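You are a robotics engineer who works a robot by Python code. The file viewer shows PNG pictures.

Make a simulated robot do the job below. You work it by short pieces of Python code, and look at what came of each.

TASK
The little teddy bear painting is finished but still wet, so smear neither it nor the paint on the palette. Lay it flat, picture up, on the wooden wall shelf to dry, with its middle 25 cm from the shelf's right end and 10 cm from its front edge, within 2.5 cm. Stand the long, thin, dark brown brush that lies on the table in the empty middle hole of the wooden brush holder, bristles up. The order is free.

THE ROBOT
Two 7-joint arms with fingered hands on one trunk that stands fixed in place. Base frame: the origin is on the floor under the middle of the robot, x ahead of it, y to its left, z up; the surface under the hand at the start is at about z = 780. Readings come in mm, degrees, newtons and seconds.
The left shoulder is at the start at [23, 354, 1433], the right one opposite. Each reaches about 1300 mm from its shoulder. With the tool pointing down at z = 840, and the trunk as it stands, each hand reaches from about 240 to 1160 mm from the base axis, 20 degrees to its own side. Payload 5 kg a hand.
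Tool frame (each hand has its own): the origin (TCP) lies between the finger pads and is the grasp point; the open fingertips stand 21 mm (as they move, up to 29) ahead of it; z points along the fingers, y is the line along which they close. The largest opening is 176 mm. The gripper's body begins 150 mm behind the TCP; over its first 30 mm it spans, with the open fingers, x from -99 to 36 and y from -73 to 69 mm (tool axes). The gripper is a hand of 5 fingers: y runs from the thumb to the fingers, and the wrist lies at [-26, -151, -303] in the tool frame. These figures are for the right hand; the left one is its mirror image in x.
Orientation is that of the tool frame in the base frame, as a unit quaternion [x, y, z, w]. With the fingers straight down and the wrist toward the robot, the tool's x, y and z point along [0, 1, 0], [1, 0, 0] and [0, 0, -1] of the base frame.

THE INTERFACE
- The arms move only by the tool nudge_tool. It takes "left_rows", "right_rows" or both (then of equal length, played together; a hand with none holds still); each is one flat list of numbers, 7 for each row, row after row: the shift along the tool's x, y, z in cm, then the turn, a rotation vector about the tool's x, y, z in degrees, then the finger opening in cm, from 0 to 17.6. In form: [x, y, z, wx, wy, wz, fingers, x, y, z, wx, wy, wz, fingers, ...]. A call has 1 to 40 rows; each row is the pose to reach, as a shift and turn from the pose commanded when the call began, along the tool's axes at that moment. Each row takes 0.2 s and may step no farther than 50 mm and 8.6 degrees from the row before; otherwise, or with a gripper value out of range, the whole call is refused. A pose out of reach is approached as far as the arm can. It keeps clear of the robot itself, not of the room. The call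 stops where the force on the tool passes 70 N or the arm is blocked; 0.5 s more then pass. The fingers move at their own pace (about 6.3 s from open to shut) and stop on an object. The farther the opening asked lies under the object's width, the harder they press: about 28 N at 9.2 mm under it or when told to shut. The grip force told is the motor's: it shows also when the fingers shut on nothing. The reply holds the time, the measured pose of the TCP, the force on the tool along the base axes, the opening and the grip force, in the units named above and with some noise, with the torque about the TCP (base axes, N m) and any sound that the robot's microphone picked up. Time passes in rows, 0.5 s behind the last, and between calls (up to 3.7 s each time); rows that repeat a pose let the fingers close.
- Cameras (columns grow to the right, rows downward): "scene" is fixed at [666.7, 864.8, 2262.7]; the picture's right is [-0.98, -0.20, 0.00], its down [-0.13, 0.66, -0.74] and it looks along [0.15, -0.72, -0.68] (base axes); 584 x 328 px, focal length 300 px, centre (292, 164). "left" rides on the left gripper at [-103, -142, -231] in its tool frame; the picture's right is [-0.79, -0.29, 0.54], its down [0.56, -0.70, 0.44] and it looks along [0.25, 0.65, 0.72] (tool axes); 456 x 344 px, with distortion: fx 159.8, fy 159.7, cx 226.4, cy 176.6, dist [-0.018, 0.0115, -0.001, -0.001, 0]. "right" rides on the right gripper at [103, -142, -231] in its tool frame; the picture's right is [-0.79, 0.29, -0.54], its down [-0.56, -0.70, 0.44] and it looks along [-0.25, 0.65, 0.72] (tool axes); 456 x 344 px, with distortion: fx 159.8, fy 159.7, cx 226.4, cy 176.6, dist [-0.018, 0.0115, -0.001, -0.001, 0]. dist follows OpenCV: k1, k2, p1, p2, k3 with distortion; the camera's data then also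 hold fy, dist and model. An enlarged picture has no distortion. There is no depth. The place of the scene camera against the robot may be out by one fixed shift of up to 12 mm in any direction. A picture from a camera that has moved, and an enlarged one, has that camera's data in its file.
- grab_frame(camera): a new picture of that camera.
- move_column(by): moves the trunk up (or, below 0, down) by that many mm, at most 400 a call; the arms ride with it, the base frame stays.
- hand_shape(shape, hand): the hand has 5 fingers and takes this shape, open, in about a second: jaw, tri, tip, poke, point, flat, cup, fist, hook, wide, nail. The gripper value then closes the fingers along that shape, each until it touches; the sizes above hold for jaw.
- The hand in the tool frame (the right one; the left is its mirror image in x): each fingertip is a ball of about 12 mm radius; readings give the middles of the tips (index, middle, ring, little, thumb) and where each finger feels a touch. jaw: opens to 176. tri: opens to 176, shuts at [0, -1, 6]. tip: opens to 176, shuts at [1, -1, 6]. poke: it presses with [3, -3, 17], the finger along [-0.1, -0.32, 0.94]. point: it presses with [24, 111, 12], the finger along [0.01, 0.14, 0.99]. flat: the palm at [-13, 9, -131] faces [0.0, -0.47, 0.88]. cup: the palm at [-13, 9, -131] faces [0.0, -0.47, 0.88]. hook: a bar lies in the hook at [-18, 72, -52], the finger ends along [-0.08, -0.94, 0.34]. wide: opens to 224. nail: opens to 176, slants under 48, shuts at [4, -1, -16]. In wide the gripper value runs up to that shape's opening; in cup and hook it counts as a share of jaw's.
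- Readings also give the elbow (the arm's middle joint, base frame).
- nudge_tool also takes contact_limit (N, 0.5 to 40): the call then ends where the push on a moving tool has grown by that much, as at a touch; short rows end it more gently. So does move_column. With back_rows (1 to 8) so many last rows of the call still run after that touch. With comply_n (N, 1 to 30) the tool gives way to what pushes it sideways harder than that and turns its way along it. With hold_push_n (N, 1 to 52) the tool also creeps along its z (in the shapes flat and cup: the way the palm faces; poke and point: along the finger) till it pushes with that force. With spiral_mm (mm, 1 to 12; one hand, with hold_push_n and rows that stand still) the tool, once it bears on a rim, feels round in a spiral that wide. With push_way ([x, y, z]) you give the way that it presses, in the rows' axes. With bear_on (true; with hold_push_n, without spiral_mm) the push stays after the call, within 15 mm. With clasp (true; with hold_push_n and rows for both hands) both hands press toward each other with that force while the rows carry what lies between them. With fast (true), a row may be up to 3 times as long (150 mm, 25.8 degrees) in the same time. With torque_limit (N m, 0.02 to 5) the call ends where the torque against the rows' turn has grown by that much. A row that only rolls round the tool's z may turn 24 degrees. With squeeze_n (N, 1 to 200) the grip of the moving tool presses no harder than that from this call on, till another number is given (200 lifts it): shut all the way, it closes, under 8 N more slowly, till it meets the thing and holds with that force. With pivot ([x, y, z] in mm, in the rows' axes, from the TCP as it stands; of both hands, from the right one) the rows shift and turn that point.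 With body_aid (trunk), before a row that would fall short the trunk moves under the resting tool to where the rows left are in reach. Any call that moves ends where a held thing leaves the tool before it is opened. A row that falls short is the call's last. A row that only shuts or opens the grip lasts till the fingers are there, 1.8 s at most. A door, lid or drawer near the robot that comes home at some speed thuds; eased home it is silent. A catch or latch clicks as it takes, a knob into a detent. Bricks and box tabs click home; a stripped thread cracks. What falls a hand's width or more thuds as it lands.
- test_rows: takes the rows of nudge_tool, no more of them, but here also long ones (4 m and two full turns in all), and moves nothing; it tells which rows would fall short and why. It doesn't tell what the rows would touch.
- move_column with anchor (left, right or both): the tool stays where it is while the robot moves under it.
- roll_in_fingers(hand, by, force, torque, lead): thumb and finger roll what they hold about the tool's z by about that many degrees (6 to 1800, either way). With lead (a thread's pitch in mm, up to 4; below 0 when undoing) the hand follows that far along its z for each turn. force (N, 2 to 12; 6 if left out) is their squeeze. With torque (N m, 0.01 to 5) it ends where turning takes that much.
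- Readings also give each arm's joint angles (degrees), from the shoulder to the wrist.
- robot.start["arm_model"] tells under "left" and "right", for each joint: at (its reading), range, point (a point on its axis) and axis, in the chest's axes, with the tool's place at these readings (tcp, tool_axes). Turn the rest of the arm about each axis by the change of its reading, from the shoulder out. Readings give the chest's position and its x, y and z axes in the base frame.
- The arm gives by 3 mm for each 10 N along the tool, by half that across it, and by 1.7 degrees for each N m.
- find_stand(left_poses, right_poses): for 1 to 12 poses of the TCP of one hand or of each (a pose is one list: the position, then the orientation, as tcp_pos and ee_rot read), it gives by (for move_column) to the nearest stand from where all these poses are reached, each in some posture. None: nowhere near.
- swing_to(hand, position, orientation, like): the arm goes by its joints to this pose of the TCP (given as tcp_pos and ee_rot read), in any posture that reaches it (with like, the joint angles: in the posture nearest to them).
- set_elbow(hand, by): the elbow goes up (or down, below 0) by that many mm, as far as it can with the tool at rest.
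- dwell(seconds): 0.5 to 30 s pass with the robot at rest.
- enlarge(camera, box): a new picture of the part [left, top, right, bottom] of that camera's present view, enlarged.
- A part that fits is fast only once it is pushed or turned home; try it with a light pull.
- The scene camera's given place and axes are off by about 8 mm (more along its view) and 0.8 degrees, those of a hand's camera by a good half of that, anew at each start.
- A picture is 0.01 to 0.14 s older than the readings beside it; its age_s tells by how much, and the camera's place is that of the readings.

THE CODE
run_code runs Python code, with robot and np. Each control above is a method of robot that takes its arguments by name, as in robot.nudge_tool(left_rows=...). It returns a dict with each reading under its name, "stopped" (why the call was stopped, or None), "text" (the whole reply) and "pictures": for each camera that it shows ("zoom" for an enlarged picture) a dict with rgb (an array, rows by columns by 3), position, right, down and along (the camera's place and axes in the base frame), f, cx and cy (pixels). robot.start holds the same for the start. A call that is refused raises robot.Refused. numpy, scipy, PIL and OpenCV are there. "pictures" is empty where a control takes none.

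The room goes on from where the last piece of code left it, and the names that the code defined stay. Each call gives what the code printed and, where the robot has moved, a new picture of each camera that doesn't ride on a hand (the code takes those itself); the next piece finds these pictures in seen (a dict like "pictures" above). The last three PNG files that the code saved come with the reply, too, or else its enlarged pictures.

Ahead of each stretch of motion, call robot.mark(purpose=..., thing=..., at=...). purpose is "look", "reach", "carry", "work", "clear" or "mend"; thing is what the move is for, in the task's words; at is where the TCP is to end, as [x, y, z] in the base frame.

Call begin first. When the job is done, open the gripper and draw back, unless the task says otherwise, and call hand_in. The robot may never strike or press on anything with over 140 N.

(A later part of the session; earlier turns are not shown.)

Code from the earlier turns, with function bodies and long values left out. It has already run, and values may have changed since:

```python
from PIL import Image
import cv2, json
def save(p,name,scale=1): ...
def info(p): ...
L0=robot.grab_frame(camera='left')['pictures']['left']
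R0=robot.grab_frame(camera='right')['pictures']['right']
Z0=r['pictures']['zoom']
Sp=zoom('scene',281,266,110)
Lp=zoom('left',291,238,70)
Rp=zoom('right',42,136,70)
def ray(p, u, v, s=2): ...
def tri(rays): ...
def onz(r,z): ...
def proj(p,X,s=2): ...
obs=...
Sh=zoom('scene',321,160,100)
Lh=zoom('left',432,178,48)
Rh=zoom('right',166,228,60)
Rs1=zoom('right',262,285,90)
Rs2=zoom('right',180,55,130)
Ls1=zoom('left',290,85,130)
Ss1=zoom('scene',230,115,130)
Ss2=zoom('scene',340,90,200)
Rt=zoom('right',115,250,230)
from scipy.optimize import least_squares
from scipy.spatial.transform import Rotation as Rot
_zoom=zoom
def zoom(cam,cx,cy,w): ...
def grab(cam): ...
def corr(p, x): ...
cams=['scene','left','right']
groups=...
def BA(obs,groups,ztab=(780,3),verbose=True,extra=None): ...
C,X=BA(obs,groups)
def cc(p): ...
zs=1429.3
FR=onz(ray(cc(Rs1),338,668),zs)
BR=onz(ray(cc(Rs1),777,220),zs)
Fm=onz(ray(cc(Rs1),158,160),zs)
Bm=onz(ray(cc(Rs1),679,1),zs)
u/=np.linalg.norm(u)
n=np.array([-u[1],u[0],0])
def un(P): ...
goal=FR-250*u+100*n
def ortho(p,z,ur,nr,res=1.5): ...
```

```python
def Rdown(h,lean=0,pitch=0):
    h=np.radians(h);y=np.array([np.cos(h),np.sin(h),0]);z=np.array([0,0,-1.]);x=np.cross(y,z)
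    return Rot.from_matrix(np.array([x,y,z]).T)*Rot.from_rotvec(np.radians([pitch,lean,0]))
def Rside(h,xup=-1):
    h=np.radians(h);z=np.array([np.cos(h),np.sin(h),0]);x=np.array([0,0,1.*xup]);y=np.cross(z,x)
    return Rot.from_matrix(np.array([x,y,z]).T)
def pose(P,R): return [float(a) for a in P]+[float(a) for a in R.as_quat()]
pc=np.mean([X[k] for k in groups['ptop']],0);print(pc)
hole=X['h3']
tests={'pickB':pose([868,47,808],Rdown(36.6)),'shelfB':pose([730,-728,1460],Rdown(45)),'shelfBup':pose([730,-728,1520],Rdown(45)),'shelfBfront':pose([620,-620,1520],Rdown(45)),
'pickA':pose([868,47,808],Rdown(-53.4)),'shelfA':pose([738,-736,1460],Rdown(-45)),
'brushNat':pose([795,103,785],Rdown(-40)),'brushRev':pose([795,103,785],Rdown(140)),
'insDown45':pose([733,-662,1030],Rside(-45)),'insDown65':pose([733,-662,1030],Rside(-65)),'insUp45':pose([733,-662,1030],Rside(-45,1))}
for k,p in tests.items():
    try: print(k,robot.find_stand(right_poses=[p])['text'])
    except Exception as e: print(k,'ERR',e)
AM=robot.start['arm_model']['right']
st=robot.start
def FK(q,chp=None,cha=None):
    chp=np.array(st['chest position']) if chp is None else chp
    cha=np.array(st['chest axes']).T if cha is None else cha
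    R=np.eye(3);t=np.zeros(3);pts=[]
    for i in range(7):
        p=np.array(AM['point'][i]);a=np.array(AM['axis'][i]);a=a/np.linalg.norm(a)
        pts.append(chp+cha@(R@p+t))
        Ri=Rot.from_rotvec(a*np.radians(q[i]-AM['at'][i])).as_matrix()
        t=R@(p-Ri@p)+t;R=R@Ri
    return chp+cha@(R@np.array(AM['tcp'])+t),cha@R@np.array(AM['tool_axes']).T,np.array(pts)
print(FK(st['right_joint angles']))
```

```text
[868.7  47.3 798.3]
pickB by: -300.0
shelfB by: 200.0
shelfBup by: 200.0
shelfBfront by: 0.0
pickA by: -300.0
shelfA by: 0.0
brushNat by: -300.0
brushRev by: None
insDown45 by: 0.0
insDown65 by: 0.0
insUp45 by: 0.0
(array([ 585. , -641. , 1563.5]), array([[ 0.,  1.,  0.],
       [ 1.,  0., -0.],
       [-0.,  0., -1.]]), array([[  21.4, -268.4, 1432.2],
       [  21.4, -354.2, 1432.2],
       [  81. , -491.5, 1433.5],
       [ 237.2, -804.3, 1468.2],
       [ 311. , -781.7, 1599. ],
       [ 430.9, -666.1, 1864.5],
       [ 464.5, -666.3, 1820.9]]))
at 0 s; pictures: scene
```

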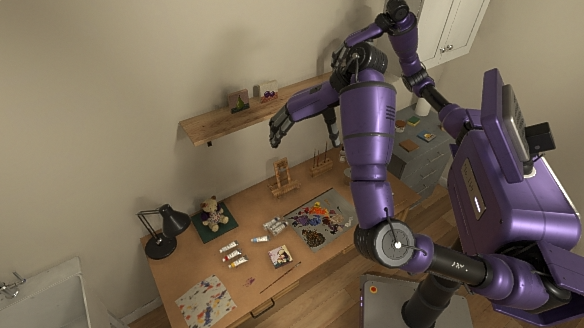

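```python
lo,hi=np.array(AM['range']).T
def IKs(P,R,dz=0,q0s=None,chp=None,cha=None,N=12,off=(0,10,5)):
    chp=np.array(st['chest position'])+[0,0,dz] if chp is None else chp
    Rm=R.as_matrix();P=np.array(P,float)-Rm@np.array(off)
    rng=np.random.default_rng(0);out=[]
    if q0s is None: q0s=[np.clip(st['right_joint angles'],lo+1,hi-1)]+[lo+(hi-lo)*rng.uniform(.1,.9,7) for _ in range(N)]
    for q0 in q0s:
        def f(q):
            p,r,_=FK(q,chp,cha)
            m=np.minimum(q-lo,hi-q)
            return np.r_[p-P,300*Rot.from_matrix(r@Rm.T).as_rotvec(),0.5*np.exp(-m/12)]
        s=least_squares(f,np.clip(q0,lo+.5,hi-.5),bounds=(lo,hi),max_nfev=80)
        e=np.linalg.norm(s.fun[:6]);m=np.minimum(s.x-lo,hi-s.x).min()
        if not any(np.abs(s.x-o[2]).max()<25 for o in out): out.append((e,m,s.x,FK(s.x,chp,cha)[2][3]))
    out.sort(key=lambda o:(round(o[0]),-o[1]));return out
def show(k,P,R,dz,**kw):
    o=IKs(P,R,dz,**kw)
    for e,m,q,el in [a for i,a in enumerate(o) if i==0 or a[0]<2][:3]: print(k,dz,'err %.1f margin %.1f'%(e,m),q,'elbow',el)
for k,dzs in [('pickB',[0,-150,-200,-250,-300]),('pickA',[0,-200,-300]),('brushNat',[-200,-300]),('shelfB',[0,100,200]),('shelfA',[0,100]),('insDown45',[-300,0]),('insDown65',[-300,0])]:
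    for dz in dzs: show(k,tests[k][:3],Rot.from_quat(tests[k][3:]),dz,N=4)
```

```text
pickB 0 err 0.0 margin 34.0 [ 60.4  11.  -77.6  65.4  47.4 -47.9  22.2] elbow [ 454.9 -414.2 1189.4]
pickB 0 err 0.0 margin 32.4 [  79.2    9.4 -112.1   65.4   63.8  -31.2   39.9] elbow [ 506.9 -402.3 1320.4]
pickB -150 err 0.0 margin 37.4 [ 69.1  14.4 -76.2  75.6  52.8 -58.3  25.6] elbow [ 482.8 -443.9 1110.3]
pickB -150 err 0.0 margin 28.1 [  95.5   10.9 -118.9   75.6   75.8  -32.8   42.6] elbow [ 517.3 -417.3 1307.2]
pickB -200 err 0.0 margin 37.9 [ 72.4  14.9 -75.7  77.5  55.2 -61.2  26.2] elbow [ 491.  -448.7 1087.1]
pickB -200 err 0.0 margin 21.6 [ 103.5    9.1 -125.4   77.5   84.8  -29.5   42.1] elbow [ 511.1 -404.  1322.7]
pickB -250 err 0.0 margin 38.2 [ 75.7  15.2 -75.   78.7  57.9 -63.9  26.5] elbow [ 498.2 -451.3 1065. ]
pickB -250 err 0.0 margin 17.2 [ 110.1    7.6 -129.8   78.7   94.3  -27.4   38.9] elbow [ 499.1 -392.2 1326.8]
pickB -300 err 0.0 margin 38.1 [ 78.3  15.1 -73.2  79.3  59.9 -67.2  26.2] elbow [ 503.5 -450.3 1038.1]
pickB -300 err 0.0 margin 14.6 [ 115.7    6.4 -132.4   79.3  104.1  -26.8   33.8] elbow [ 483.9 -383.2 1321.3]
pickA 0 err 0.0 margin 4.2 [ 67.3 -18.8 -90.5  29.4  36.8 -85.8 110.4] elbow [ 444.3 -158.4 1249.6]
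pickA -200 err 0.0 margin 11.7 [  87.1  -11.3 -101.3   50.3   60.9  -96.1  116.2] elbow [ 502.5 -221.  1195.6]
pickA -200 err 0.0 margin 0.0 [ 57.4 -23.  -34.9  50.3 159.6 107.9 -95.5] elbow [ 415.6 -139.9 1010.3]
pickA -300 err 0.0 margin 12.2 [  96.6  -10.8 -104.    52.7   70.6  -97.9  115.3] elbow [ 503.3 -225.5 1173.7]
pickA -300 err 0.0 margin 0.0 [ 63.8 -23.  -34.6  52.8 162.6 114.7 -98.4] elbow [ 438.  -140.   955.8]
brushNat -200 err 0.0 margin 13.8 [  87.4   -9.2 -103.5   66.3   59.4  -94.   118.3] elbow [ 507.3 -239.4 1196.3]
brushNat -200 err 0.0 margin 0.3 [  46.5  -22.7  -40.    66.3  156.9  108.7 -105.1] elbow [ 365.5 -139.9  938.7]
brushNat -300 err 0.0 margin 14.2 [  97.5   -8.8 -104.8   68.9   69.3  -94.9  117.6] elbow [ 506.8 -242.5 1181.7]
shelfB 0 err 0.0 margin 27.5 [ 130.9   64.4 -109.5   61.4  -56.2   87.5  135.4] elbow [ 217.2 -789.6 1582.5]
shelfB 0 err 0.0 margin 24.7 [-31.  122.3  35.   61.4 -36.1  78.9 127.2] elbow [ 195.8 -765.1 1658.6]
shelfB 0 err 0.0 margin 21.9 [ 137.7   11.7  121.6   61.4 -113.5  -93.1 -101.8] elbow [ 363.6 -486.1 1772.8]
shelfB 100 err 0.0 margin 34.5 [ 122.9   70.5 -106.5   69.9  -58.7   80.5  135.3] elbow [ 195.9 -812.9 1630.6]
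shelfB 100 err 0.0 margin 29.6 [-31.9 117.4  31.2  69.9 -37.9  70.4 126. ] elbow [ 180.3 -788.7 1723.1]
shelfB 100 err 0.0 margin 25.0 [ 94.6  69.7 -65.2  69.8 106.8 -90.  -40.4] elbow [ 223.9 -810.9 1562. ]
shelfB 200 err 0.0 margin 38.8 [ 114.6   74.2 -105.5   75.   -59.4   72.8  133.2] elbow [ 180.1 -825.  1692.3]
shelfB 200 err 0.0 margin 30.3 [-32.6 116.7  21.7  75.  -33.2  60.5 120.5] elbow [ 179.4 -794.1 1811.1]
shelfB 200 err 0.0 margin 24.3 [ 127.    10.1  122.7   75.  -103.7  -84.7 -117.8] elbow [ 424.3 -472.4 1904.7]
shelfA 0 err 0.0 margin 11.7 [ 146.5  -11.3  126.6   89.8 -138.5  -42.   -12.5] elbow [ 316.9 -285.5 1830.3]
shelfA 0 err 0.0 margin 11.6 [ 115.6   65.7  -83.5   89.8   65.2 -103.4   59. ] elbow [ 235.6 -794.2 1537. ]
shelfA 100 err 0.0 margin 25.3 [ 130.4   69.3 -112.8   96.9   70.4  -89.7   67.6] elbow [ 190.3 -809.2 1654.5]
shelfA 100 err 0.0 margin 14.9 [  99.7   69.9  -73.7   96.9   60.6 -100.1   62.8] elbow [ 221.6 -810.9 1574.8]
shelfA 100 err 0.0 margin 12.4 [ 143.1  -10.6  130.    96.9 -130.6  -32.3  -19.3] elbow [ 341.7 -289.8 1911.4]
insDown45 -300 err 0.0 margin 9.2 [ 73.   90.5 -83.7 134.8 -14.  -53.3  10.1] elbow [  53.3 -853.7 1126.3]
insDown45 -300 err 0.0 margin 9.2 [  26.5   -8.8   37.5  134.8   23.6  -72.4 -121.4] elbow [ 264.6 -300.4  698. ]
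insDown45 -300 err 0.0 margin 7.2 [  18.2    3.8   29.4  134.8 -156.8   65.9   74.3] elbow [ 202.4 -405.1  668.3]
insDown45 0 err 0.0 margin 28.1 [ 21.   73.9 -61.1 115.9 -52.6 -57.8  31.6] elbow [  97.  -824.8 1279.3]
insDown45 0 err 0.0 margin 28.1 [  57.7   75.2 -103.5  115.9  129.7   65.9 -141. ] elbow [ 152.4 -827.8 1337.2]
insDown45 0 err 0.0 margin 28.1 [-14.8  42.4  -3.2 115.9 -46.1 -27.5  -5.1] elbow [ -41.4 -689.4 1065.8]
insDown65 -300 err 0.0 margin 11.2 [ 113.2   71.  -126.5  132.8   -5.4  -88.2   15.9] elbow [ 205.3 -816.6 1185.3]
insDown65 -300 err 0.0 margin 11.2 [ 51.9  71.8 -57.8 132.8 -11.3 -85.3  -4. ] elbow [ 178.2 -818.8 1031.9]
insDown65 -300 err 0.0 margin 11.2 [ 19.9  -1.7  15.  132.8 -16.4 -60.5 -88.4] elbow [ 220.3 -348.8  672.9]
insDown65 0 err 0.0 margin 29.8 [ 28.6  61.2 -63.9 114.2 -40.5 -79.9  15.9] elbow [ 162.3 -775.8 1202.1]
insDown65 0 err 0.0 margin 21.0 [ -3.1  -2.   13.4 114.3 -37.3 -24.4 -56.5] elbow [  25.  -344.9  931.8]
insDown65 0 err 0.0 margin 17.6 [  52.7   63.5  -93.5  114.3  145.4   87.4 -154.4] elbow [ 221.7 -784.5 1273.4]
at 0 s; pictures: none, as the robot has not moved
```

```python
from scipy.spatial.transform import Slerp
cmdP=np.array(st['right_tcp_pos'],float);cmdR=Rot.from_quat(st['right_ee_rot']);cmdG=17.6
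def rows_from(path,P0=None,R0_=None):
    P0=cmdP if P0 is None else P0;R0_=cmdR if R0_ is None else R0_
    out=[]
    for P,R,g in path:
        out+=list(R0_.inv().apply(np.array(P,float)-P0)/10)+list(np.degrees((R0_.inv()*R).as_rotvec()))+[g]
    return [float(round(a,4)) for a in out]
def test(path):
    try: return robot.test_rows(right_rows=rows_from(path))['text']
    except Exception as e: return 'ERR '+str(e)
def W(a,b,z): return a*u+b*n+np.array([0,0,z])
print(test([([600,-450,1500],Rdown(10),12),([780,-50,1050],Rdown(36.6),12),([868,47,900],Rdown(36.6),12),([868,47,808],Rdown(36.6),12)]))
print()
print(test([([600,-450,1500],Rdown(10),12),([780,-50,1050],Rdown(36.6),12),([868,47,808],Rdown(36.6),12),([800,-50,1000],Rdown(36.6),12),([600,-550,1400],Rdown(45),12),([620,-620,1500],Rdown(45),12),([730,-728,1480],Rdown(45),12),([730,-728,1458],Rdown(45),12)]))
print()
print(test([([600,-450,1500],Rdown(10),12),([780,-50,1050],Rdown(-40),12),([795,103,900],Rdown(-40),12),([795,103,785],Rdown(-40),12),([795,103,900],Rdown(-40),12),([700,-300,1150],Rside(-90),12),([733,-662,1100],Rside(-65),12),([733,-662,1020],Rside(-65),12)]))
```

```text
every row is in reach
right fingertips at the last pose, as now bent (base frame): [[941.0, 116.0, 803.0], [959.0, 92.0, 802.0], [977.0, 69.0, 809.0], [990.0, 45.0, 841.0], [786.0, -13.0, 805.0]]

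every row is in reach
right fingertips at the last pose, as now bent (base frame): [[791.0, -650.0, 1452.0], [812.0, -671.0, 1451.0], [834.0, -691.0, 1458.0], [851.0, -712.0, 1490.0], [657.0, -800.0, 1454.0]]

every row is in reach
right fingertips at the last pose, as now bent (base frame): [[825.0, -625.0, 1009.0], [825.0, -626.0, 1039.0], [823.0, -619.0, 1068.0], [807.0, -592.0, 1095.0], [642.0, -708.0, 1020.0]]
at 0 s; pictures: scene
```

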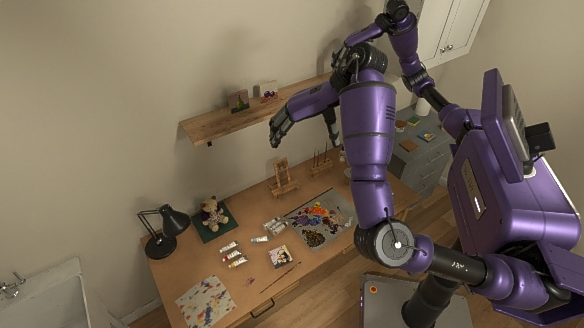

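```python
from scipy.interpolate import CubicSpline, PchipInterpolator
from scipy.spatial.transform import RotationSpline
def smooth(wps,vmax=44,wmax=7.5,ramp=3,start=None):
    wps=[start or (cmdP,cmdR,cmdG)]+list(wps)
    Ps=np.array([w[0] for w in wps],float);Rs=Rot.concatenate([w[1] for w in wps]);G=np.array([w[2] for w in wps],float)
    d=[max(np.linalg.norm(Ps[i+1]-Ps[i])/vmax,np.degrees((Rs[i].inv()*Rs[i+1]).magnitude())/wmax,1e-2) for i in range(len(wps)-1)]
    t=np.r_[0,np.cumsum(d)]
    B=np.array([u,n,[0,0,1]])
    fp=PchipInterpolator(t,Ps@B.T);fg=PchipInterpolator(t,G)
    rv=np.array([(Rs[0].inv()*Rs[i]).as_rotvec() for i in range(len(wps))]);fr=PchipInterpolator(t,rv)
    tt=np.linspace(0,t[-1],600);P=fp(tt)@B;R=Rs[0]*Rot.from_rotvec(fr(tt))
    ds=np.maximum(np.linalg.norm(np.diff(P,axis=0),axis=1)/vmax,np.degrees((R[:-1].inv()*R[1:]).magnitude())/wmax)+1e-9
    s=np.r_[0,np.cumsum(ds)]
    N=1
    while True:
        k=np.arange(1,N+1);v=np.minimum(1,np.minimum(k,N+1-k)/(ramp+.5))
        if v.sum()>=s[-1]: break
        N+=1
    tk=np.interp(np.cumsum(v)/v.sum()*s[-1],s,tt)
    return [(fp(a)@B,Rs[0]*Rot.from_rotvec(fr(a)),float(fg(a))) for a in tk]
last=st
def brief(r):
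    print('\n'.join(l for l in r['text'].split('\n') if not l.startswith('left_')))
def go(path,**kw):
    global cmdP,cmdR,cmdG,last
    r=robot.nudge_tool(right_rows=rows_from(path),**kw);last=r
    if r['stopped'] or 'hold_push_n' in kw or 'comply_n' in kw:
        cmdP=np.array(r['right_tcp_pos'],float);cmdR=Rot.from_quat(r['right_ee_rot'])
    else: cmdP=np.array(path[-1][0],float);cmdR=path[-1][1]
    cmdG=path[-1][2]
    brief(r);print('stopped',r['stopped'],'err',np.array(r['right_tcp_pos'])-path[-1][0],np.degrees((path[-1][1].inv()*Rot.from_quat(r['right_ee_rot'])).as_rotvec()))
    return r
hP=np.degrees(np.arctan2(*((X['pTL']-X['pTR'])+(X['pBL']-X['pBR']))[1::-1]));print(hP, np.degrees(np.arctan2(*((X['pTL']-X['pBL'])+(X['pTR']-X['pBR']))[1::-1])))
path=smooth([([570,-500,1520],Rdown(8),16.5),([720,-170,1200],Rdown(28),13.5),([862,56,890],Rdown(hP),12.4)])
print(len(path),test(path))
corners=np.array([[a,b,c] for a in(-101,42) for b in(-116,127) for c in (-226,25)])
for P,R,g in path[:14]:
    Q=P+R.apply(corners);print(un(P),'max n %.0f min z %.0f'%((Q@n).max(),Q[:,2].min()))
```

```text
36.466539521867674 -53.47972253557715
27 every row is in reach
right fingertips at the last pose, as now bent (base frame): [[935.0, 124.0, 885.0], [953.0, 100.0, 884.0], [971.0, 77.0, 891.0], [984.0, 54.0, 923.0], [780.0, -4.0, 887.0]]
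[  15.7  872.1 1553.7] max n 1033 min z 1528
[   6.   849.9 1550. ] max n 1010 min z 1525
[  -9.2  817.2 1543. ] max n 977 min z 1518
[ -29.8  781.1 1532.2] max n 939 min z 1507
[ -56.9  752.1 1516.6] max n 909 min z 1492
[ -87.7  731.2 1495.4] max n 886 min z 1470
[-118.7  714.3 1470.9] max n 867 min z 1446
[-149.3  700.4 1444.3] max n 851 min z 1419
[-179.7  688.6 1416.3] max n 837 min z 1391
[-209.7  678.3 1387.5] max n 825 min z 1362
[-239.4  669.1 1357.9] max n 813 min z 1333
[-268.9  660.7 1327.9] max n 803 min z 1303
[-298.2  652.8 1297.5] max n 793 min z 1272
[-327.3  645.2 1266.9] max n 783 min z 1242
at 0 s; pictures: scene
```

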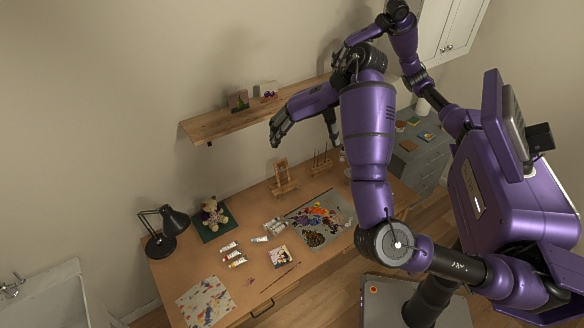

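```python
robot.mark(purpose='reach',thing='little teddy bear painting',at=[862,56,890])
r=robot.hand_shape(shape='tri',hand='right');brief(r)
cmdP=np.array(r['right_tcp_pos'],float);cmdR=Rot.from_quat(r['right_ee_rot'])
path=smooth([([570,-500,1520],Rdown(8),16.5),([720,-170,1200],Rdown(28),13.5),([862,56,890],Rdown(hP),12.4)])
r=go(path)
R1=grab('right');save(R1,'R1.png',2)
S1=zoom('scene',290,240,170);save(S1,'S1.png',2)
L1=zoom('left',300,240,140);save(L1,'L1.png',2)
print(info(R1))
```

```text
time: 0.9
right_tcp_pos: [608.1, -640.6, 1555.3]
right_ee_rot: [0.708, 0.706, -0.003, 0.0]
right_ft_force: [-1.0, -0.5, 0.1]
right_torque: [-0.09, -0.03, -0.03]
right_width: 174.2
right_gripper_force: 0.0
right_shape: tri
right_fingertips: [[14.5, 99.7, 6.3], [-14.9, 99.6, 7.4], [-44.2, -13.6, -93.6], [-64.4, -16.6, -97.8], [0.0, -101.4, 4.6]]
right_joint angles: [91.8, 66.4, -31.6, 100.4, 79.4, -116.1, 24.2]
right_elbow: [240.7, -801.8, 1470.7]
trunk travel left (down, up): [-591.0, 210.0]
chest position: [21.8, -0.2, 1432.1]
chest axes: [[0.9997, -0.0003, -0.0246], [0.0003, 1.0, 0.0001], [0.0246, -0.0001, 0.9997]]
time: 7.5
right_tcp_pos: [861.1, 56.1, 890.9]
right_ee_rot: [0.449, 0.893, 0.002, 0.001]
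right_ft_force: [-0.1, 0.4, -0.8]
right_torque: [-0.01, -0.03, 0.01]
right_width: 127.1
right_gripper_force: 0.1
right_shape: tri
right_fingertips: [[15.1, 74.9, 6.9], [-14.3, 74.5, 6.7], [-42.2, -11.9, -97.2], [-63.0, -13.8, -108.1], [0.2, -76.0, 5.9]]
right_joint angles: [65.2, 13.2, -77.9, 74.6, 47.4, -54.5, 28.0]
right_elbow: [474.3, -431.7, 1228.7]
right joints allow a turn about the tool's z of: [100.0, -60.0]
trunk travel left (down, up): [-591.0, 210.0]
chest position: [22.2, 0.0, 1432.3]
chest axes: [[0.9997, -0.0001, -0.0248], [0.0001, 1.0, 0.0], [0.0248, 0.0, 0.9997]]
stopped None err [-0.9  0.1  0.9] [-0.3  0.  -0.1]
{'position': array([ 685. ,   53.4, 1120.3]), 'right': array([ 0.7, -0.5,  0.5]), 'down': array([-0.2, -0.9, -0.4]), 'along': array([ 0.7,  0.2, -0.7]), 'f': 159.8, 'cx': 226.4, 'cy': 176.6, 'fy': 159.7, 'dist': array([-0.,  0., -0., -0.,  0.]), 'model': 'radial', 'age_s': 0.052, 'cam': 'right'}
at 8 s; pictures: scene, R1.png, S1.png, L1.png
```

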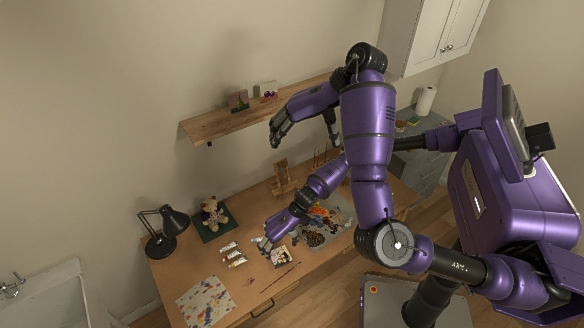

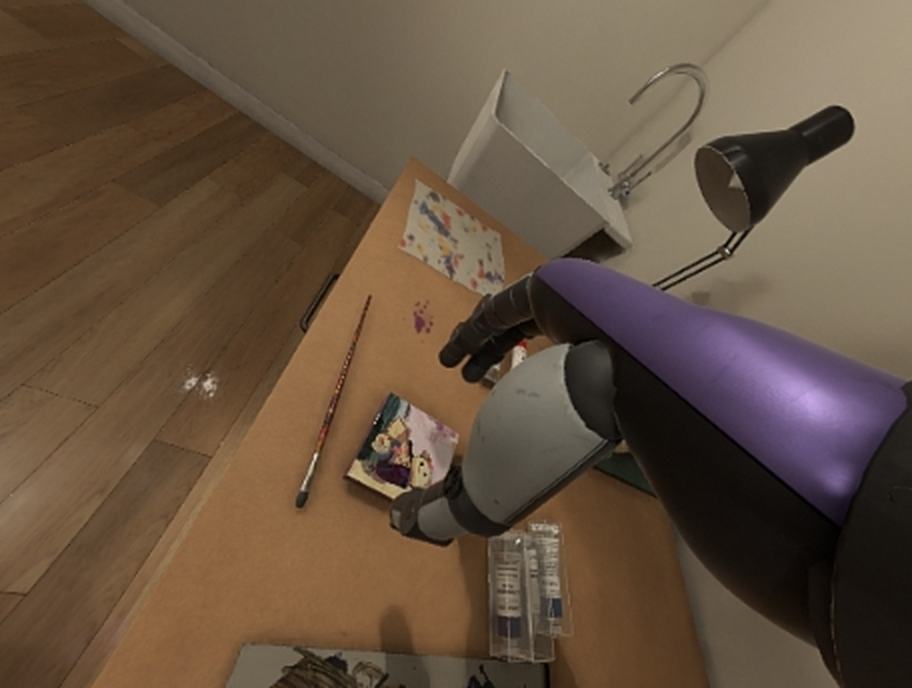

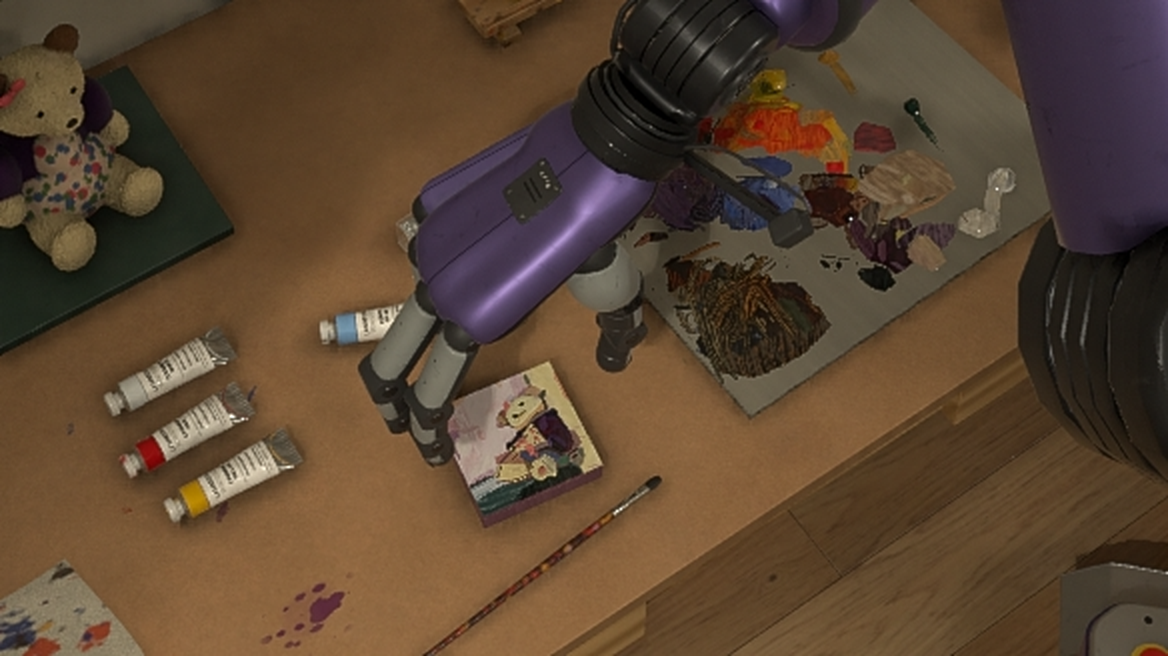

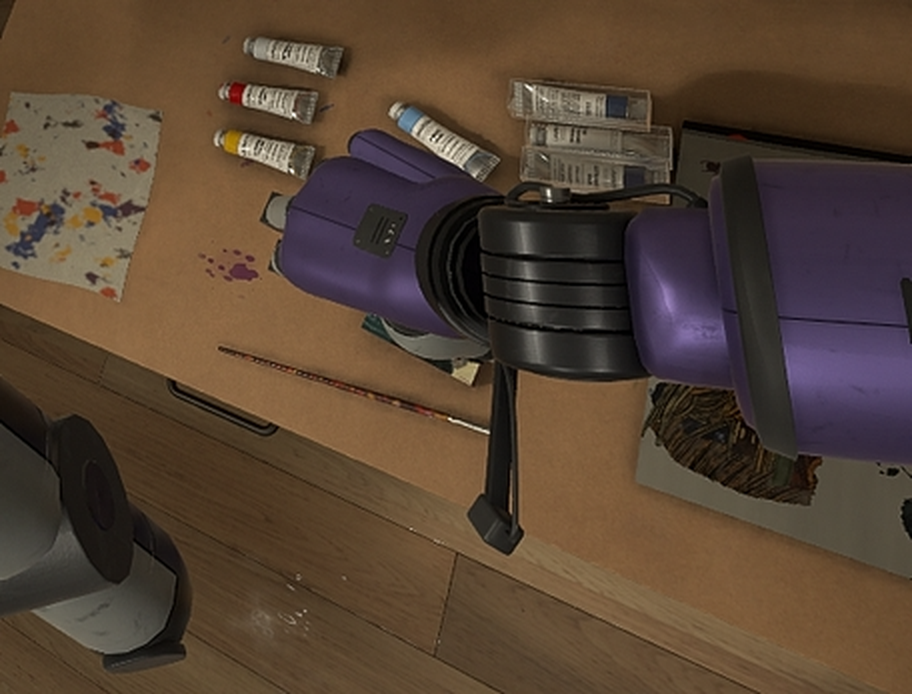

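```python
R1a=zoom('right',195,222,110);save(R1a,'R1a.png',2)
R1b=zoom('right',205,168,80);save(R1b,'R1b.png',2)
S1a=zoom('scene',280,245,98);save(S1a,'S1a.png',2)
for k in ['pTL','pTR','pBR','pBL','bEnd','bFer','bTip','spot']: print(k,proj(cc(R1a),X[k]),proj(cc(R1b),X[k]))
def toolT(r): return np.array(r['right_tcp_pos'],float),Rot.from_quat(r['right_ee_rot'])
P,R=toolT(r);print('cam in tool',R.inv().apply(R1['position']-P))
fk=FK(r['right_joint angles'],np.array(r['chest position']),np.array(r['chest axes']).T);print(R.inv().apply(P-fk[0]))
for t in r['right_fingertips']: print(proj(cc(S1a),P+R.apply(t)),proj(cc(R1a),P+R.apply(t)))
r_hover=r
```

```text
pTL [742.  293.5] [735.8 891.5]
pTR [635.8 644.9] [ 589.2 1376.6]
pBR [282.  461.1] [ 100.7 1122.9]
pBL [461.7 118.5] [348.8 649.9]
bEnd [ 374.1 -280.1] [227.8  99.6]
bFer [156.6 371.3] [-72.4 998.8]
bTip [ 78.6 598.7] [-180.1 1312.9]
spot [ 612.  -133.1] [556.4 302.5]
cam in tool [ 102.9 -141.9 -230. ]
[-7.7 10.9 11.1]
[450.9 470.3] [716.9 -28.8]
[425.9 414.8] [807.4  35.2]
[574.7 156.8] [1193.3  259.4]
[558.5 104. ] [1337.1  314. ]
[748.7 309.7] [552.2 609.8]
at 8 s; pictures: R1a.png, R1b.png, S1a.png
```

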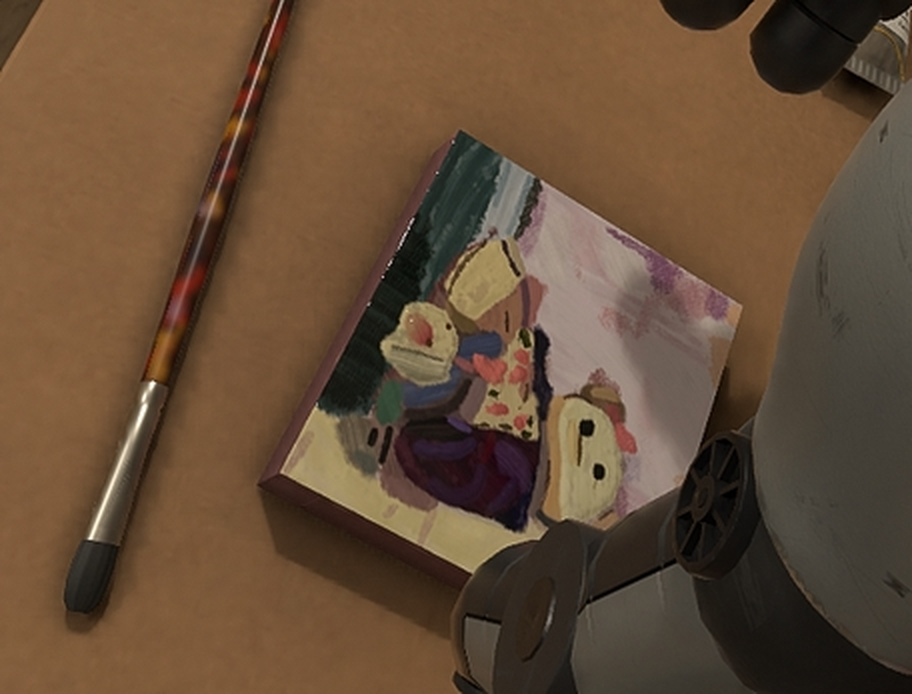

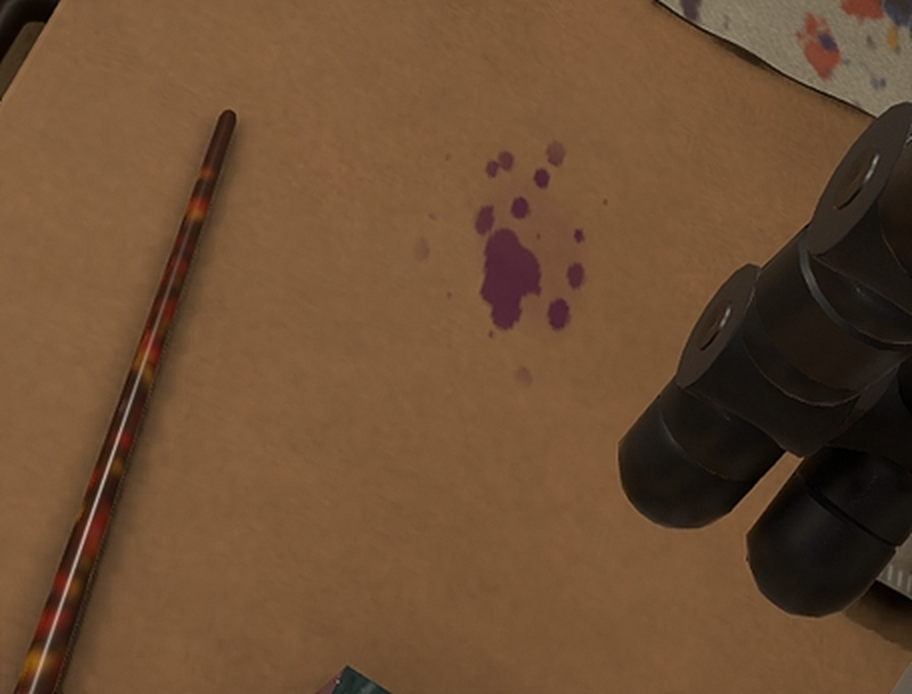

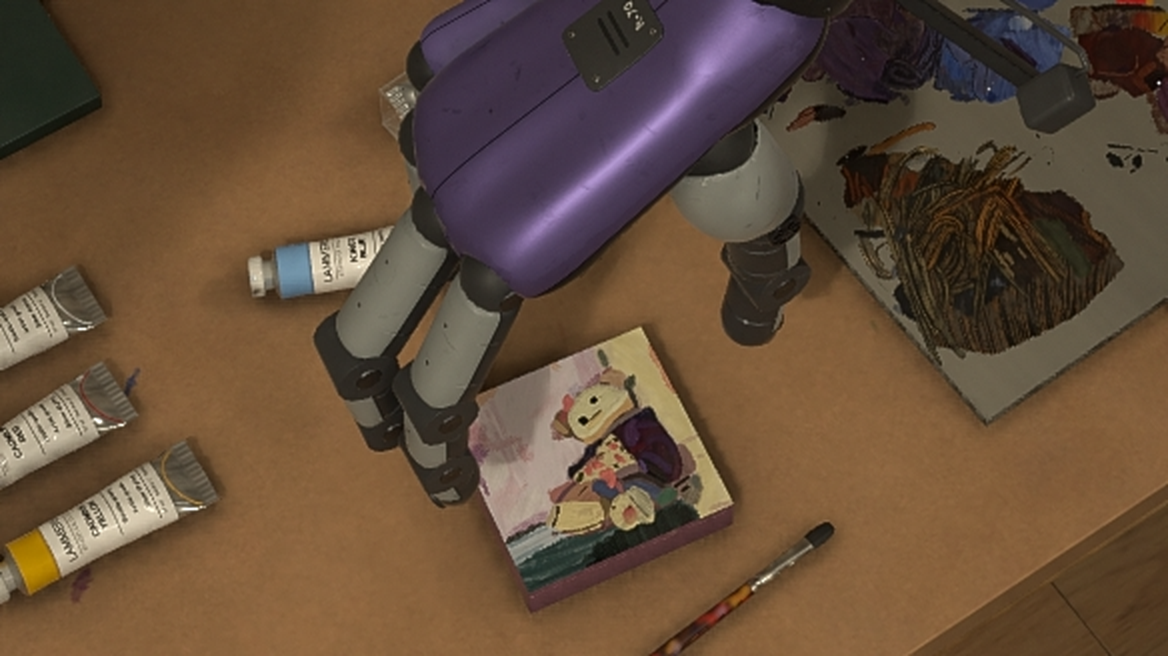

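```python
obs['pTL'].append((R1a,742,306));obs['pBR'].append((R1a,280,473));obs['pBL']+= [(R1a,460,130),(R1b,347,665)]
obs['bFer'].append((R1a,154,383));obs['bTip'].append((R1a,78,612));obs['bEnd'].append((R1b,230,110));obs['spot'].append((R1b,559,313))
obs['pBRb']=[(R1a,258,484),(Rp,374,547),(Sp,707,283)]
groups['table'].append('pBRb')
P,R=toolT(r_hover);tipsW=P+R.apply(r_hover['right_fingertips'])
obs['fi']=[(R1b,684,462),(S1a,450,476)];obs['fm']=[(R1b,812,551),(R1a,798,46),(S1a,425,418)]
obs['fm']=obs['fm'][:2];obs['ft']=[(S1a,752,316),(S1,615,353)]
_tri=tri
def tri(rays):
    A=np.eye(3)*1e-7;b=A@np.array([860,56,890.])
    for o,d in rays:
        M=np.eye(3)-np.outer(d,d);A+=M;b+=M@o
    if np.linalg.norm(np.ptp([o for o,d in rays],axis=0))<10:
        o,d=rays[0];Xx=o+d*((np.array([860,56,890.])-o)@d)
    else: Xx=np.linalg.solve(A,b)
    return Xx,np.array([np.linalg.norm((np.eye(3)-np.outer(d,d))@(Xx-o)) for o,d in rays])
def extra(X,C): return np.r_[(X['fi']-tipsW[0])/1.,(X['fm']-tipsW[1])/1.,(X['ft']-tipsW[4])/1.]
C,X=BA(obs,groups,extra=extra)
print(tipsW)
print(R1['position'],R1a['position'],R1b['position'])
```

```text
cost 32.15987973810543 226
scene [14.35, -3.37, -4.79, -0.58, 0.52, 0.29]
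left [-0.9, -1.82, 0.94, -0.06, 0.04, -0.37]
right [2.95, -3.4, 1.75, -0.26, 0.35, 0.04]
pTL [940.7  35.5 800.2] sd [0.9 0.7 1. ] [[-0.0, -1.0], [0.6, 0.2], [0.1, 0.7], [-0.1, -1.7]]
pTR [859.2 -25.2 800.3] sd [0.8 0.7 1. ] [[-1.2, 0.6], [1.0, 0.2], [-0.1, 0.0]]
pBR [798.8  56.2 800.2] sd [0.8 0.7 1. ] [[0.9, -0.1], [-1.7, -0.9], [-0.6, 0.9], [0.7, 0.7]]
pBL [880.8 116.4 800.2] sd [0.8 0.7 1. ] [[1.6, 0.7], [0.2, 0.0], [0.4, 0.2], [0.6, -0.7], [0.3, -0.3]]
bEnd [927.8 256.9 784.2] sd [0.9 0.7 1.1] [[-0.4, -0.8], [-0.3, -1.2], [-0.0, -0.2], [-1.7, 0.1]]
bFer [785.8  88.6 785.7] sd [0.8 0.7 1.2] [[-1.8, 0.4], [1.1, 1.1], [-0.5, -0.3], [0.9, 0.5]]
bTip [754.   50.9 785.5] sd [0.8 0.6 1.2] [[-0.4, -0.5], [-0.9, 1.5], [0.8, -0.5], [-0.5, 0.5]]
spot [992.5 186.6 782.1] sd [0.9 0.8 1. ] [[-0.2, -0.4], [-0.4, -0.5], [0.7, -0.0], [-1.9, -0.0]]
shFL [1269.   -68.6 1431.1] sd [1.3 1.4 1.2] [[0.4, -1.2], [-0.9, -0.6], [-0.4, -0.3]]
shBL [1407.3 -206.6 1431.3] sd [1.3 1.6 1.3] [[-0.5, -1.7], [0.4, 0.2], [-1.2, -0.0]]
shKnot [1276.8 -190.1 1431.6] sd [1.3 1.4 1.2] [[-0.2, 0.6], [0.4, 0.6], [0.6, -0.1]]
pearBL [1180.6 -316.1 1431.7] sd [1.3 1.3 1.2] [[-0.5, 1.2], [0.3, 0.3], [0.2, 0.7]]
pearBR [1109.6 -387.5 1431.4] sd [1.2 1.2 1.2] [[-0.6, 0.6], [0.6, -0.3], [-0.3, -0.3]]
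pearStem [1138.6 -356.2 1523.5] sd [1.4 1.3 1.2] [[0.7, -0.0], [-0.5, 0.4], [0.8, -0.1]]
h1 [ 780.1 -618.2  851.8] sd [1.4 0.8 1.4] [[0.4, -0.1], [-0.5, -0.0], [0.4, 1.1]]
h2 [ 757.6 -640.5  851.7] sd [1.4 0.9 1.4] [[0.1, -0.2], [-0.1, -0.1]]
h3 [ 735.1 -663.2  851.8] sd [1.5 0.9 1.4] [[0.0, 0.3], [0.1, 0.0]]
h4 [ 712.4 -685.9  851.7] sd [1.5 0.9 1.4] [[0.5, 0.2], [0.2, -0.3]]
h5 [ 690.  -708.3  851.7] sd [1.5 0.9 1.4] [[0.3, 0.1], [0.1, -0.2]]
hFL [ 777.5 -585.8  851.7] sd [1.3 0.8 1.4] [[1.4, 0.7], [0.1, -1.2], [-0.8, -0.3]]
hBL [ 812.3 -620.5  851.8] sd [1.4 0.8 1.4] [[0.5, -0.0], [-0.3, 0.3], [0.7, 0.3]]
hFLb [ 777. -586.  782.] sd [1.4 0.8 1.1] [[-1.8, 0.7], [0.8, 0.1], [-0.5, -0.7]]
hBR [ 692.6 -740.5  851.7] sd [1.5 0.9 1.4] [[-0.3, -1.0], [-0.5, 0.0]]
t1 [ 780.6 -617.9 1029.9] sd [1.2 0.9 1.5] [[0.4, 0.3], [0.2, -0.2]]
t2 [ 758.  -640.8  999.7] sd [1.3 0.9 1.6] [[-0.1, -0.1], [-0.1, 0.1]]
t4 [ 714.2 -688.1 1039.1] sd [1.3 0.9 1.6] [[-1.5, -0.9], [-0.8, 0.8]]
palFL [691.8 -14.5 785.9] sd [0.9 1.  1.6] [[0.3, 0.1], [0.3, -0.5]]
pBRb [799.3  56.6 781.9] sd [0.8 0.7 1. ] [[0.1, 0.3], [-0.0, -0.7], [0.6, -0.1]]
fi [912.6 113.2 883.6] sd [0.7 0.7 0.8] [[2.0, -0.2], [1.8, 1.2]]
fm [929.4  89.  884.5] sd [0.8 0.7 0.8] [[0.5, -0.6], [-0.5, 0.5]]
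ft [799.4  10.7 884.8] sd [0.7 0.8 0.9] [[0.2, -1.0], [-1.1, 1.7]]
[[912.2 112.9 884.3]
 [929.5  89.1 884.5]
 [876.4  14.9 988. ]
 [887.2  -3.  998.9]
 [800.   10.9 884.7]]
[ 685.    53.4 1120.3] [ 685.    53.4 1120.3] [ 685.    53.4 1120.3]
at 8 s; pictures: none, as the robot has not moved
```

```python
pc=np.mean([X[k] for k in groups['ptop']],0)
Rg=Rdown(hP,lean=-1);xg=Rdown(hP).apply([1,0,0]);yg=Rdown(hP).apply([0,1,0])
G=pc+16*xg+0.6*yg;G[2]=802
print(pc,G)
robot.mark(purpose='reach',thing='little teddy bear painting',at=[float(a) for a in G])
r=go(smooth([([G[0],G[1],850],Rg,12.0),([G[0],G[1],810],Rg,11.6)],vmax=25,ramp=2))
R2a=zoom('right',236,215,110);save(R2a,'R2a.png',2)
S2a=zoom('scene',280,250,98);save(S2a,'S2a.png',2)
P,R=toolT(r);T=P+R.apply(r['right_fingertips']);print(np.c_[(T-pc)@xg,(T-pc)@yg,T[:,2]])
```

```text
[869.9  45.7 800.2] [860.8  59.  802. ]
time: 9.6
right_tcp_pos: [860.8, 59.4, 810.7]
right_ee_rot: [0.45, 0.893, -0.003, 0.009]
right_ft_force: [-0.3, -1.0, 0.1]
right_torque: [-0.01, 0.0, 0.01]
right_width: 117.1
right_gripper_force: 0.0
right_shape: tri
right_fingertips: [[14.9, 71.3, 6.5], [-15.0, 70.0, 7.2], [-43.2, -13.5, -96.6], [-64.1, -14.3, -109.0], [-0.2, -71.0, 4.6]]
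right_joint angles: [61.3, 10.8, -79.9, 68.7, 43.8, -49.0, 27.6]
right_elbow: [460.0, -415.3, 1197.1]
right joints allow a turn about the tool's z of: [90.0, -50.0]
trunk travel left (down, up): [-591.0, 210.0]
chest position: [22.2, 0.0, 1432.0]
chest axes: [[0.9997, -0.0001, -0.0249], [0.0001, 1.0, 0.0], [0.0249, 0.0, 0.9997]]
stopped None err [-0.   0.4  0.7] [-0.2 -0.1 -0. ]
[[ 31.2  72.1 804.1]
 [  1.3  70.8 804. ]
 [-25.  -12.9 908.1]
 [-45.7 -13.7 920.8]
 [ 16.  -70.2 805.9]]
at 10 s; pictures: scene, R2a.png, S2a.png
```

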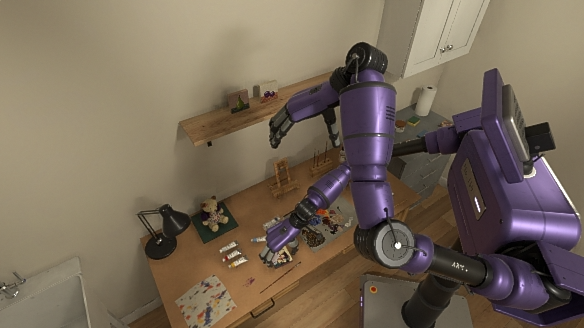

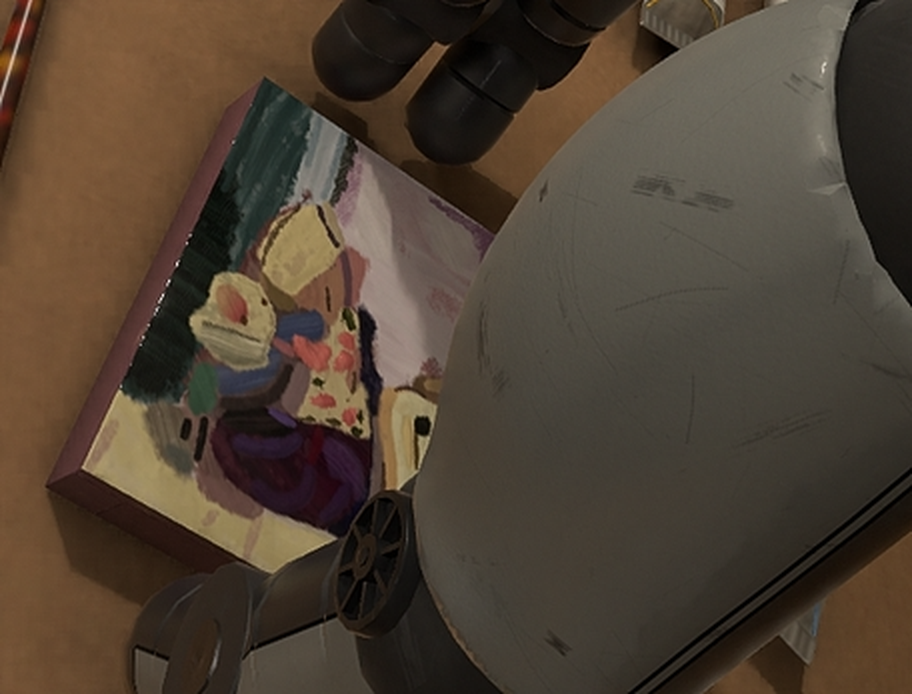

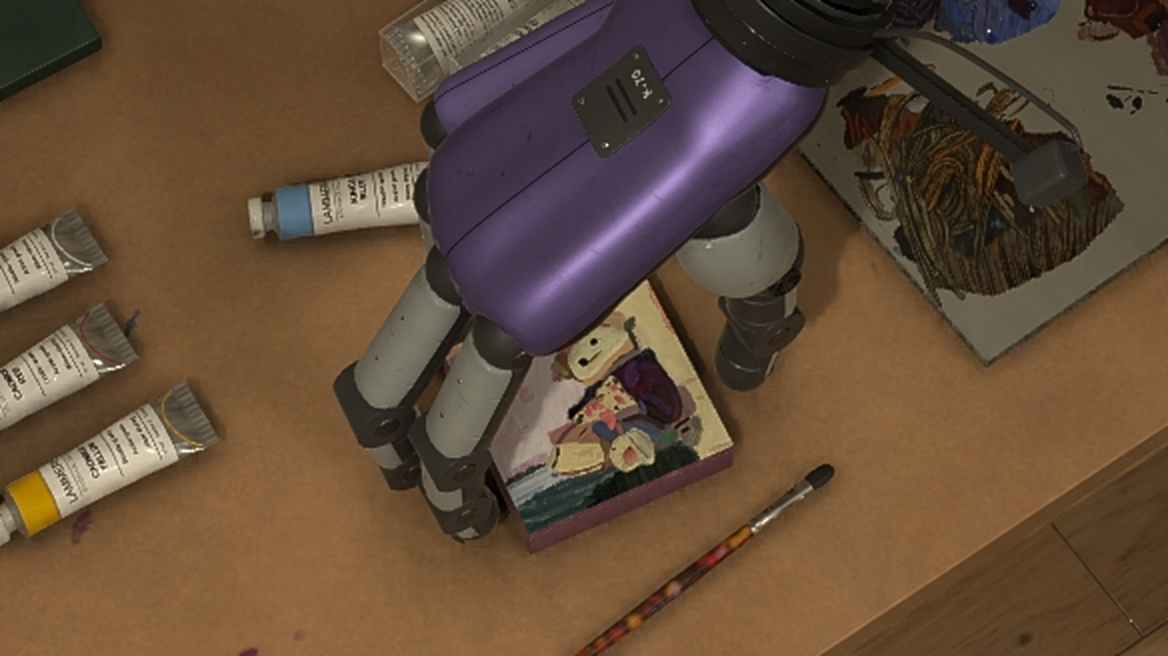

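```python
for k in ['pBR','pBL','pBRb']: print(k,proj(cc(R2a),X[k]))
def line(P1,R1_=None,g=None,step=2.):
    P1=np.array(P1,float);R1_=cmdR if R1_ is None else R1_;g=cmdG if g is None else g
    N=max(1,int(np.ceil(np.linalg.norm(P1-cmdP)/step)));sl=Slerp([0,1],Rot.concatenate([cmdR,R1_]))
    return [(cmdP+(P1-cmdP)*k/N,sl(k/N),cmdG+(g-cmdG)*k/N) for k in range(1,N+1)]
r=go([(np.array([G[0],G[1],z]),Rg,11.6) for z in [807,804.5,803,802,801,800.2,799.5]],contact_limit=2.5)
P,R=toolT(r);T=P+R.apply(r['right_fingertips']);print(np.c_[(T-pc)@xg,(T-pc)@yg,T[:,2]])
R2b=zoom('right',236,215,110);save(R2b,'R2b.png',2)
```

```text
pBR [ 92.7 472.3]
pBL [273.1  80.4]
pBRb [ 56.7 487.4]
time: 11.2
right_tcp_pos: [860.5, 59.3, 800.7]
right_ee_rot: [0.449, 0.893, -0.002, 0.008]
right_ft_force: [0.5, 0.0, 0.9]
right_torque: [0.0, -0.04, 0.02]
right_width: 117.1
right_gripper_force: 0.1
right_shape: tri
right_fingertips: [[14.9, 71.3, 6.5], [-15.0, 70.0, 7.2], [-43.2, -13.5, -96.6], [-64.1, -14.3, -109.0], [-0.1, -72.6, 5.5]]
right_joint angles: [60.7, 10.5, -79.9, 67.8, 43.4, -48.3, 27.3]
right_elbow: [458.4, -405.9, 1192.3]
right joints allow a turn about the tool's z of: [90.0, -50.0]
trunk travel left (down, up): [-591.0, 210.0]
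chest position: [22.1, -0.1, 1432.0]
chest axes: [[0.9997, -0.0001, -0.0248], [0.0001, 1.0, 0.0001], [0.0248, -0.0001, 0.9997]]
stopped None err [-0.3  0.3  1.2] [-0.2  0.1 -0.1]
[[ 31.5  71.8 794.2]
 [  1.5  70.6 794. ]
 [-25.2 -13.2 897.9]
 [-45.9 -14.  910.7]
 [ 16.1 -72.1 794.9]]
at 11 s; pictures: scene, R2b.png
```

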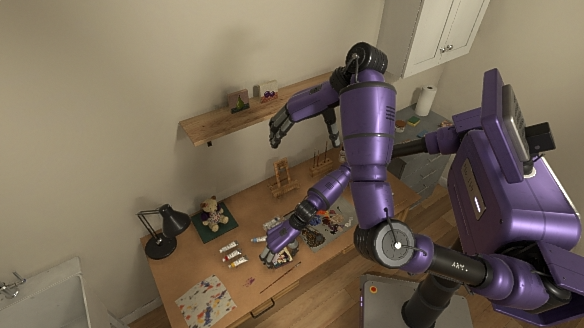

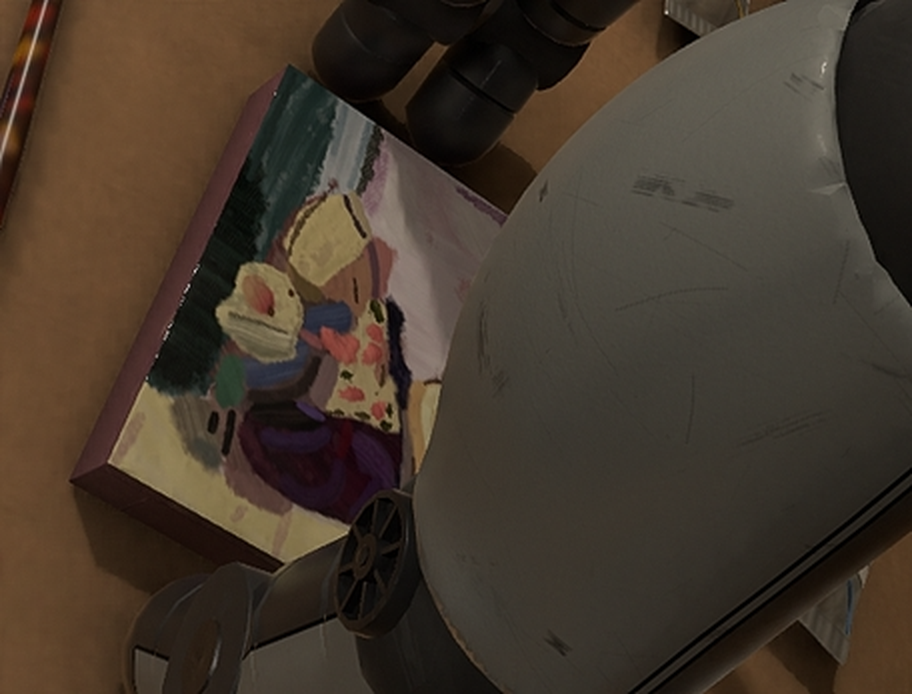

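```python
Pg=np.array([G[0],G[1],800.3])
r=go([(Pg,Rg,g) for g in [11.2,10.8,10.4,10.0,9.2]],squeeze_n=8)
P,R=toolT(r);T=P+R.apply(r['right_fingertips']);print(np.c_[(T-pc)@xg,(T-pc)@yg,T[:,2]])
r_grasp=r
R2c=zoom('right',236,215,110);save(R2c,'R2c.png',2)
S2c=zoom('scene',280,250,98);save(S2c,'S2c.png',2)
```

```text
time: 13.2
right_tcp_pos: [862.7, 59.9, 802.2]
right_ee_rot: [0.449, 0.893, -0.002, 0.008]
right_ft_force: [-0.3, 0.4, 0.4]
right_mean force: [-0.01, -0.09, -0.18]
right_torque: [-0.02, -0.01, 0.02]
right_width: 97.0
right_gripper_force: 7.8
right_shape: tri
right_fingertips: [[14.8, 62.6, 6.7], [-15.2, 61.6, 7.1], [-43.5, -12.6, -108.9], [-64.2, -11.9, -119.0], [-0.7, -61.2, 5.5]]
right_touch: [[15.0, 52.1, 6.7], [-14.5, 50.8, 6.8], -, -, [-0.2, -50.0, 4.3]]
right_joint angles: [61.5, 10.5, -81.0, 67.8, 44.1, -47.9, 27.9]
right_elbow: [461.7, -412.0, 1194.2]
right joints allow a turn about the tool's z of: [90.0, -50.0]
trunk travel left (down, up): [-591.0, 210.0]
chest position: [22.3, 0.0, 1431.5]
chest axes: [[0.9997, -0.0001, -0.0249], [0.0001, 1.0, 0.0], [0.0249, 0.0, 0.9997]]
stopped None err [1.9 0.9 1.9] [-0.2  0.1 -0.1]
[[ 30.5  65.2 795.5]
 [  0.5  64.3 795.6]
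 [-26.1 -10.2 911.7]
 [-46.7  -9.5 922.2]
 [ 14.7 -58.5 796.5]]
at 13 s; pictures: scene, R2c.png, S2c.png
```

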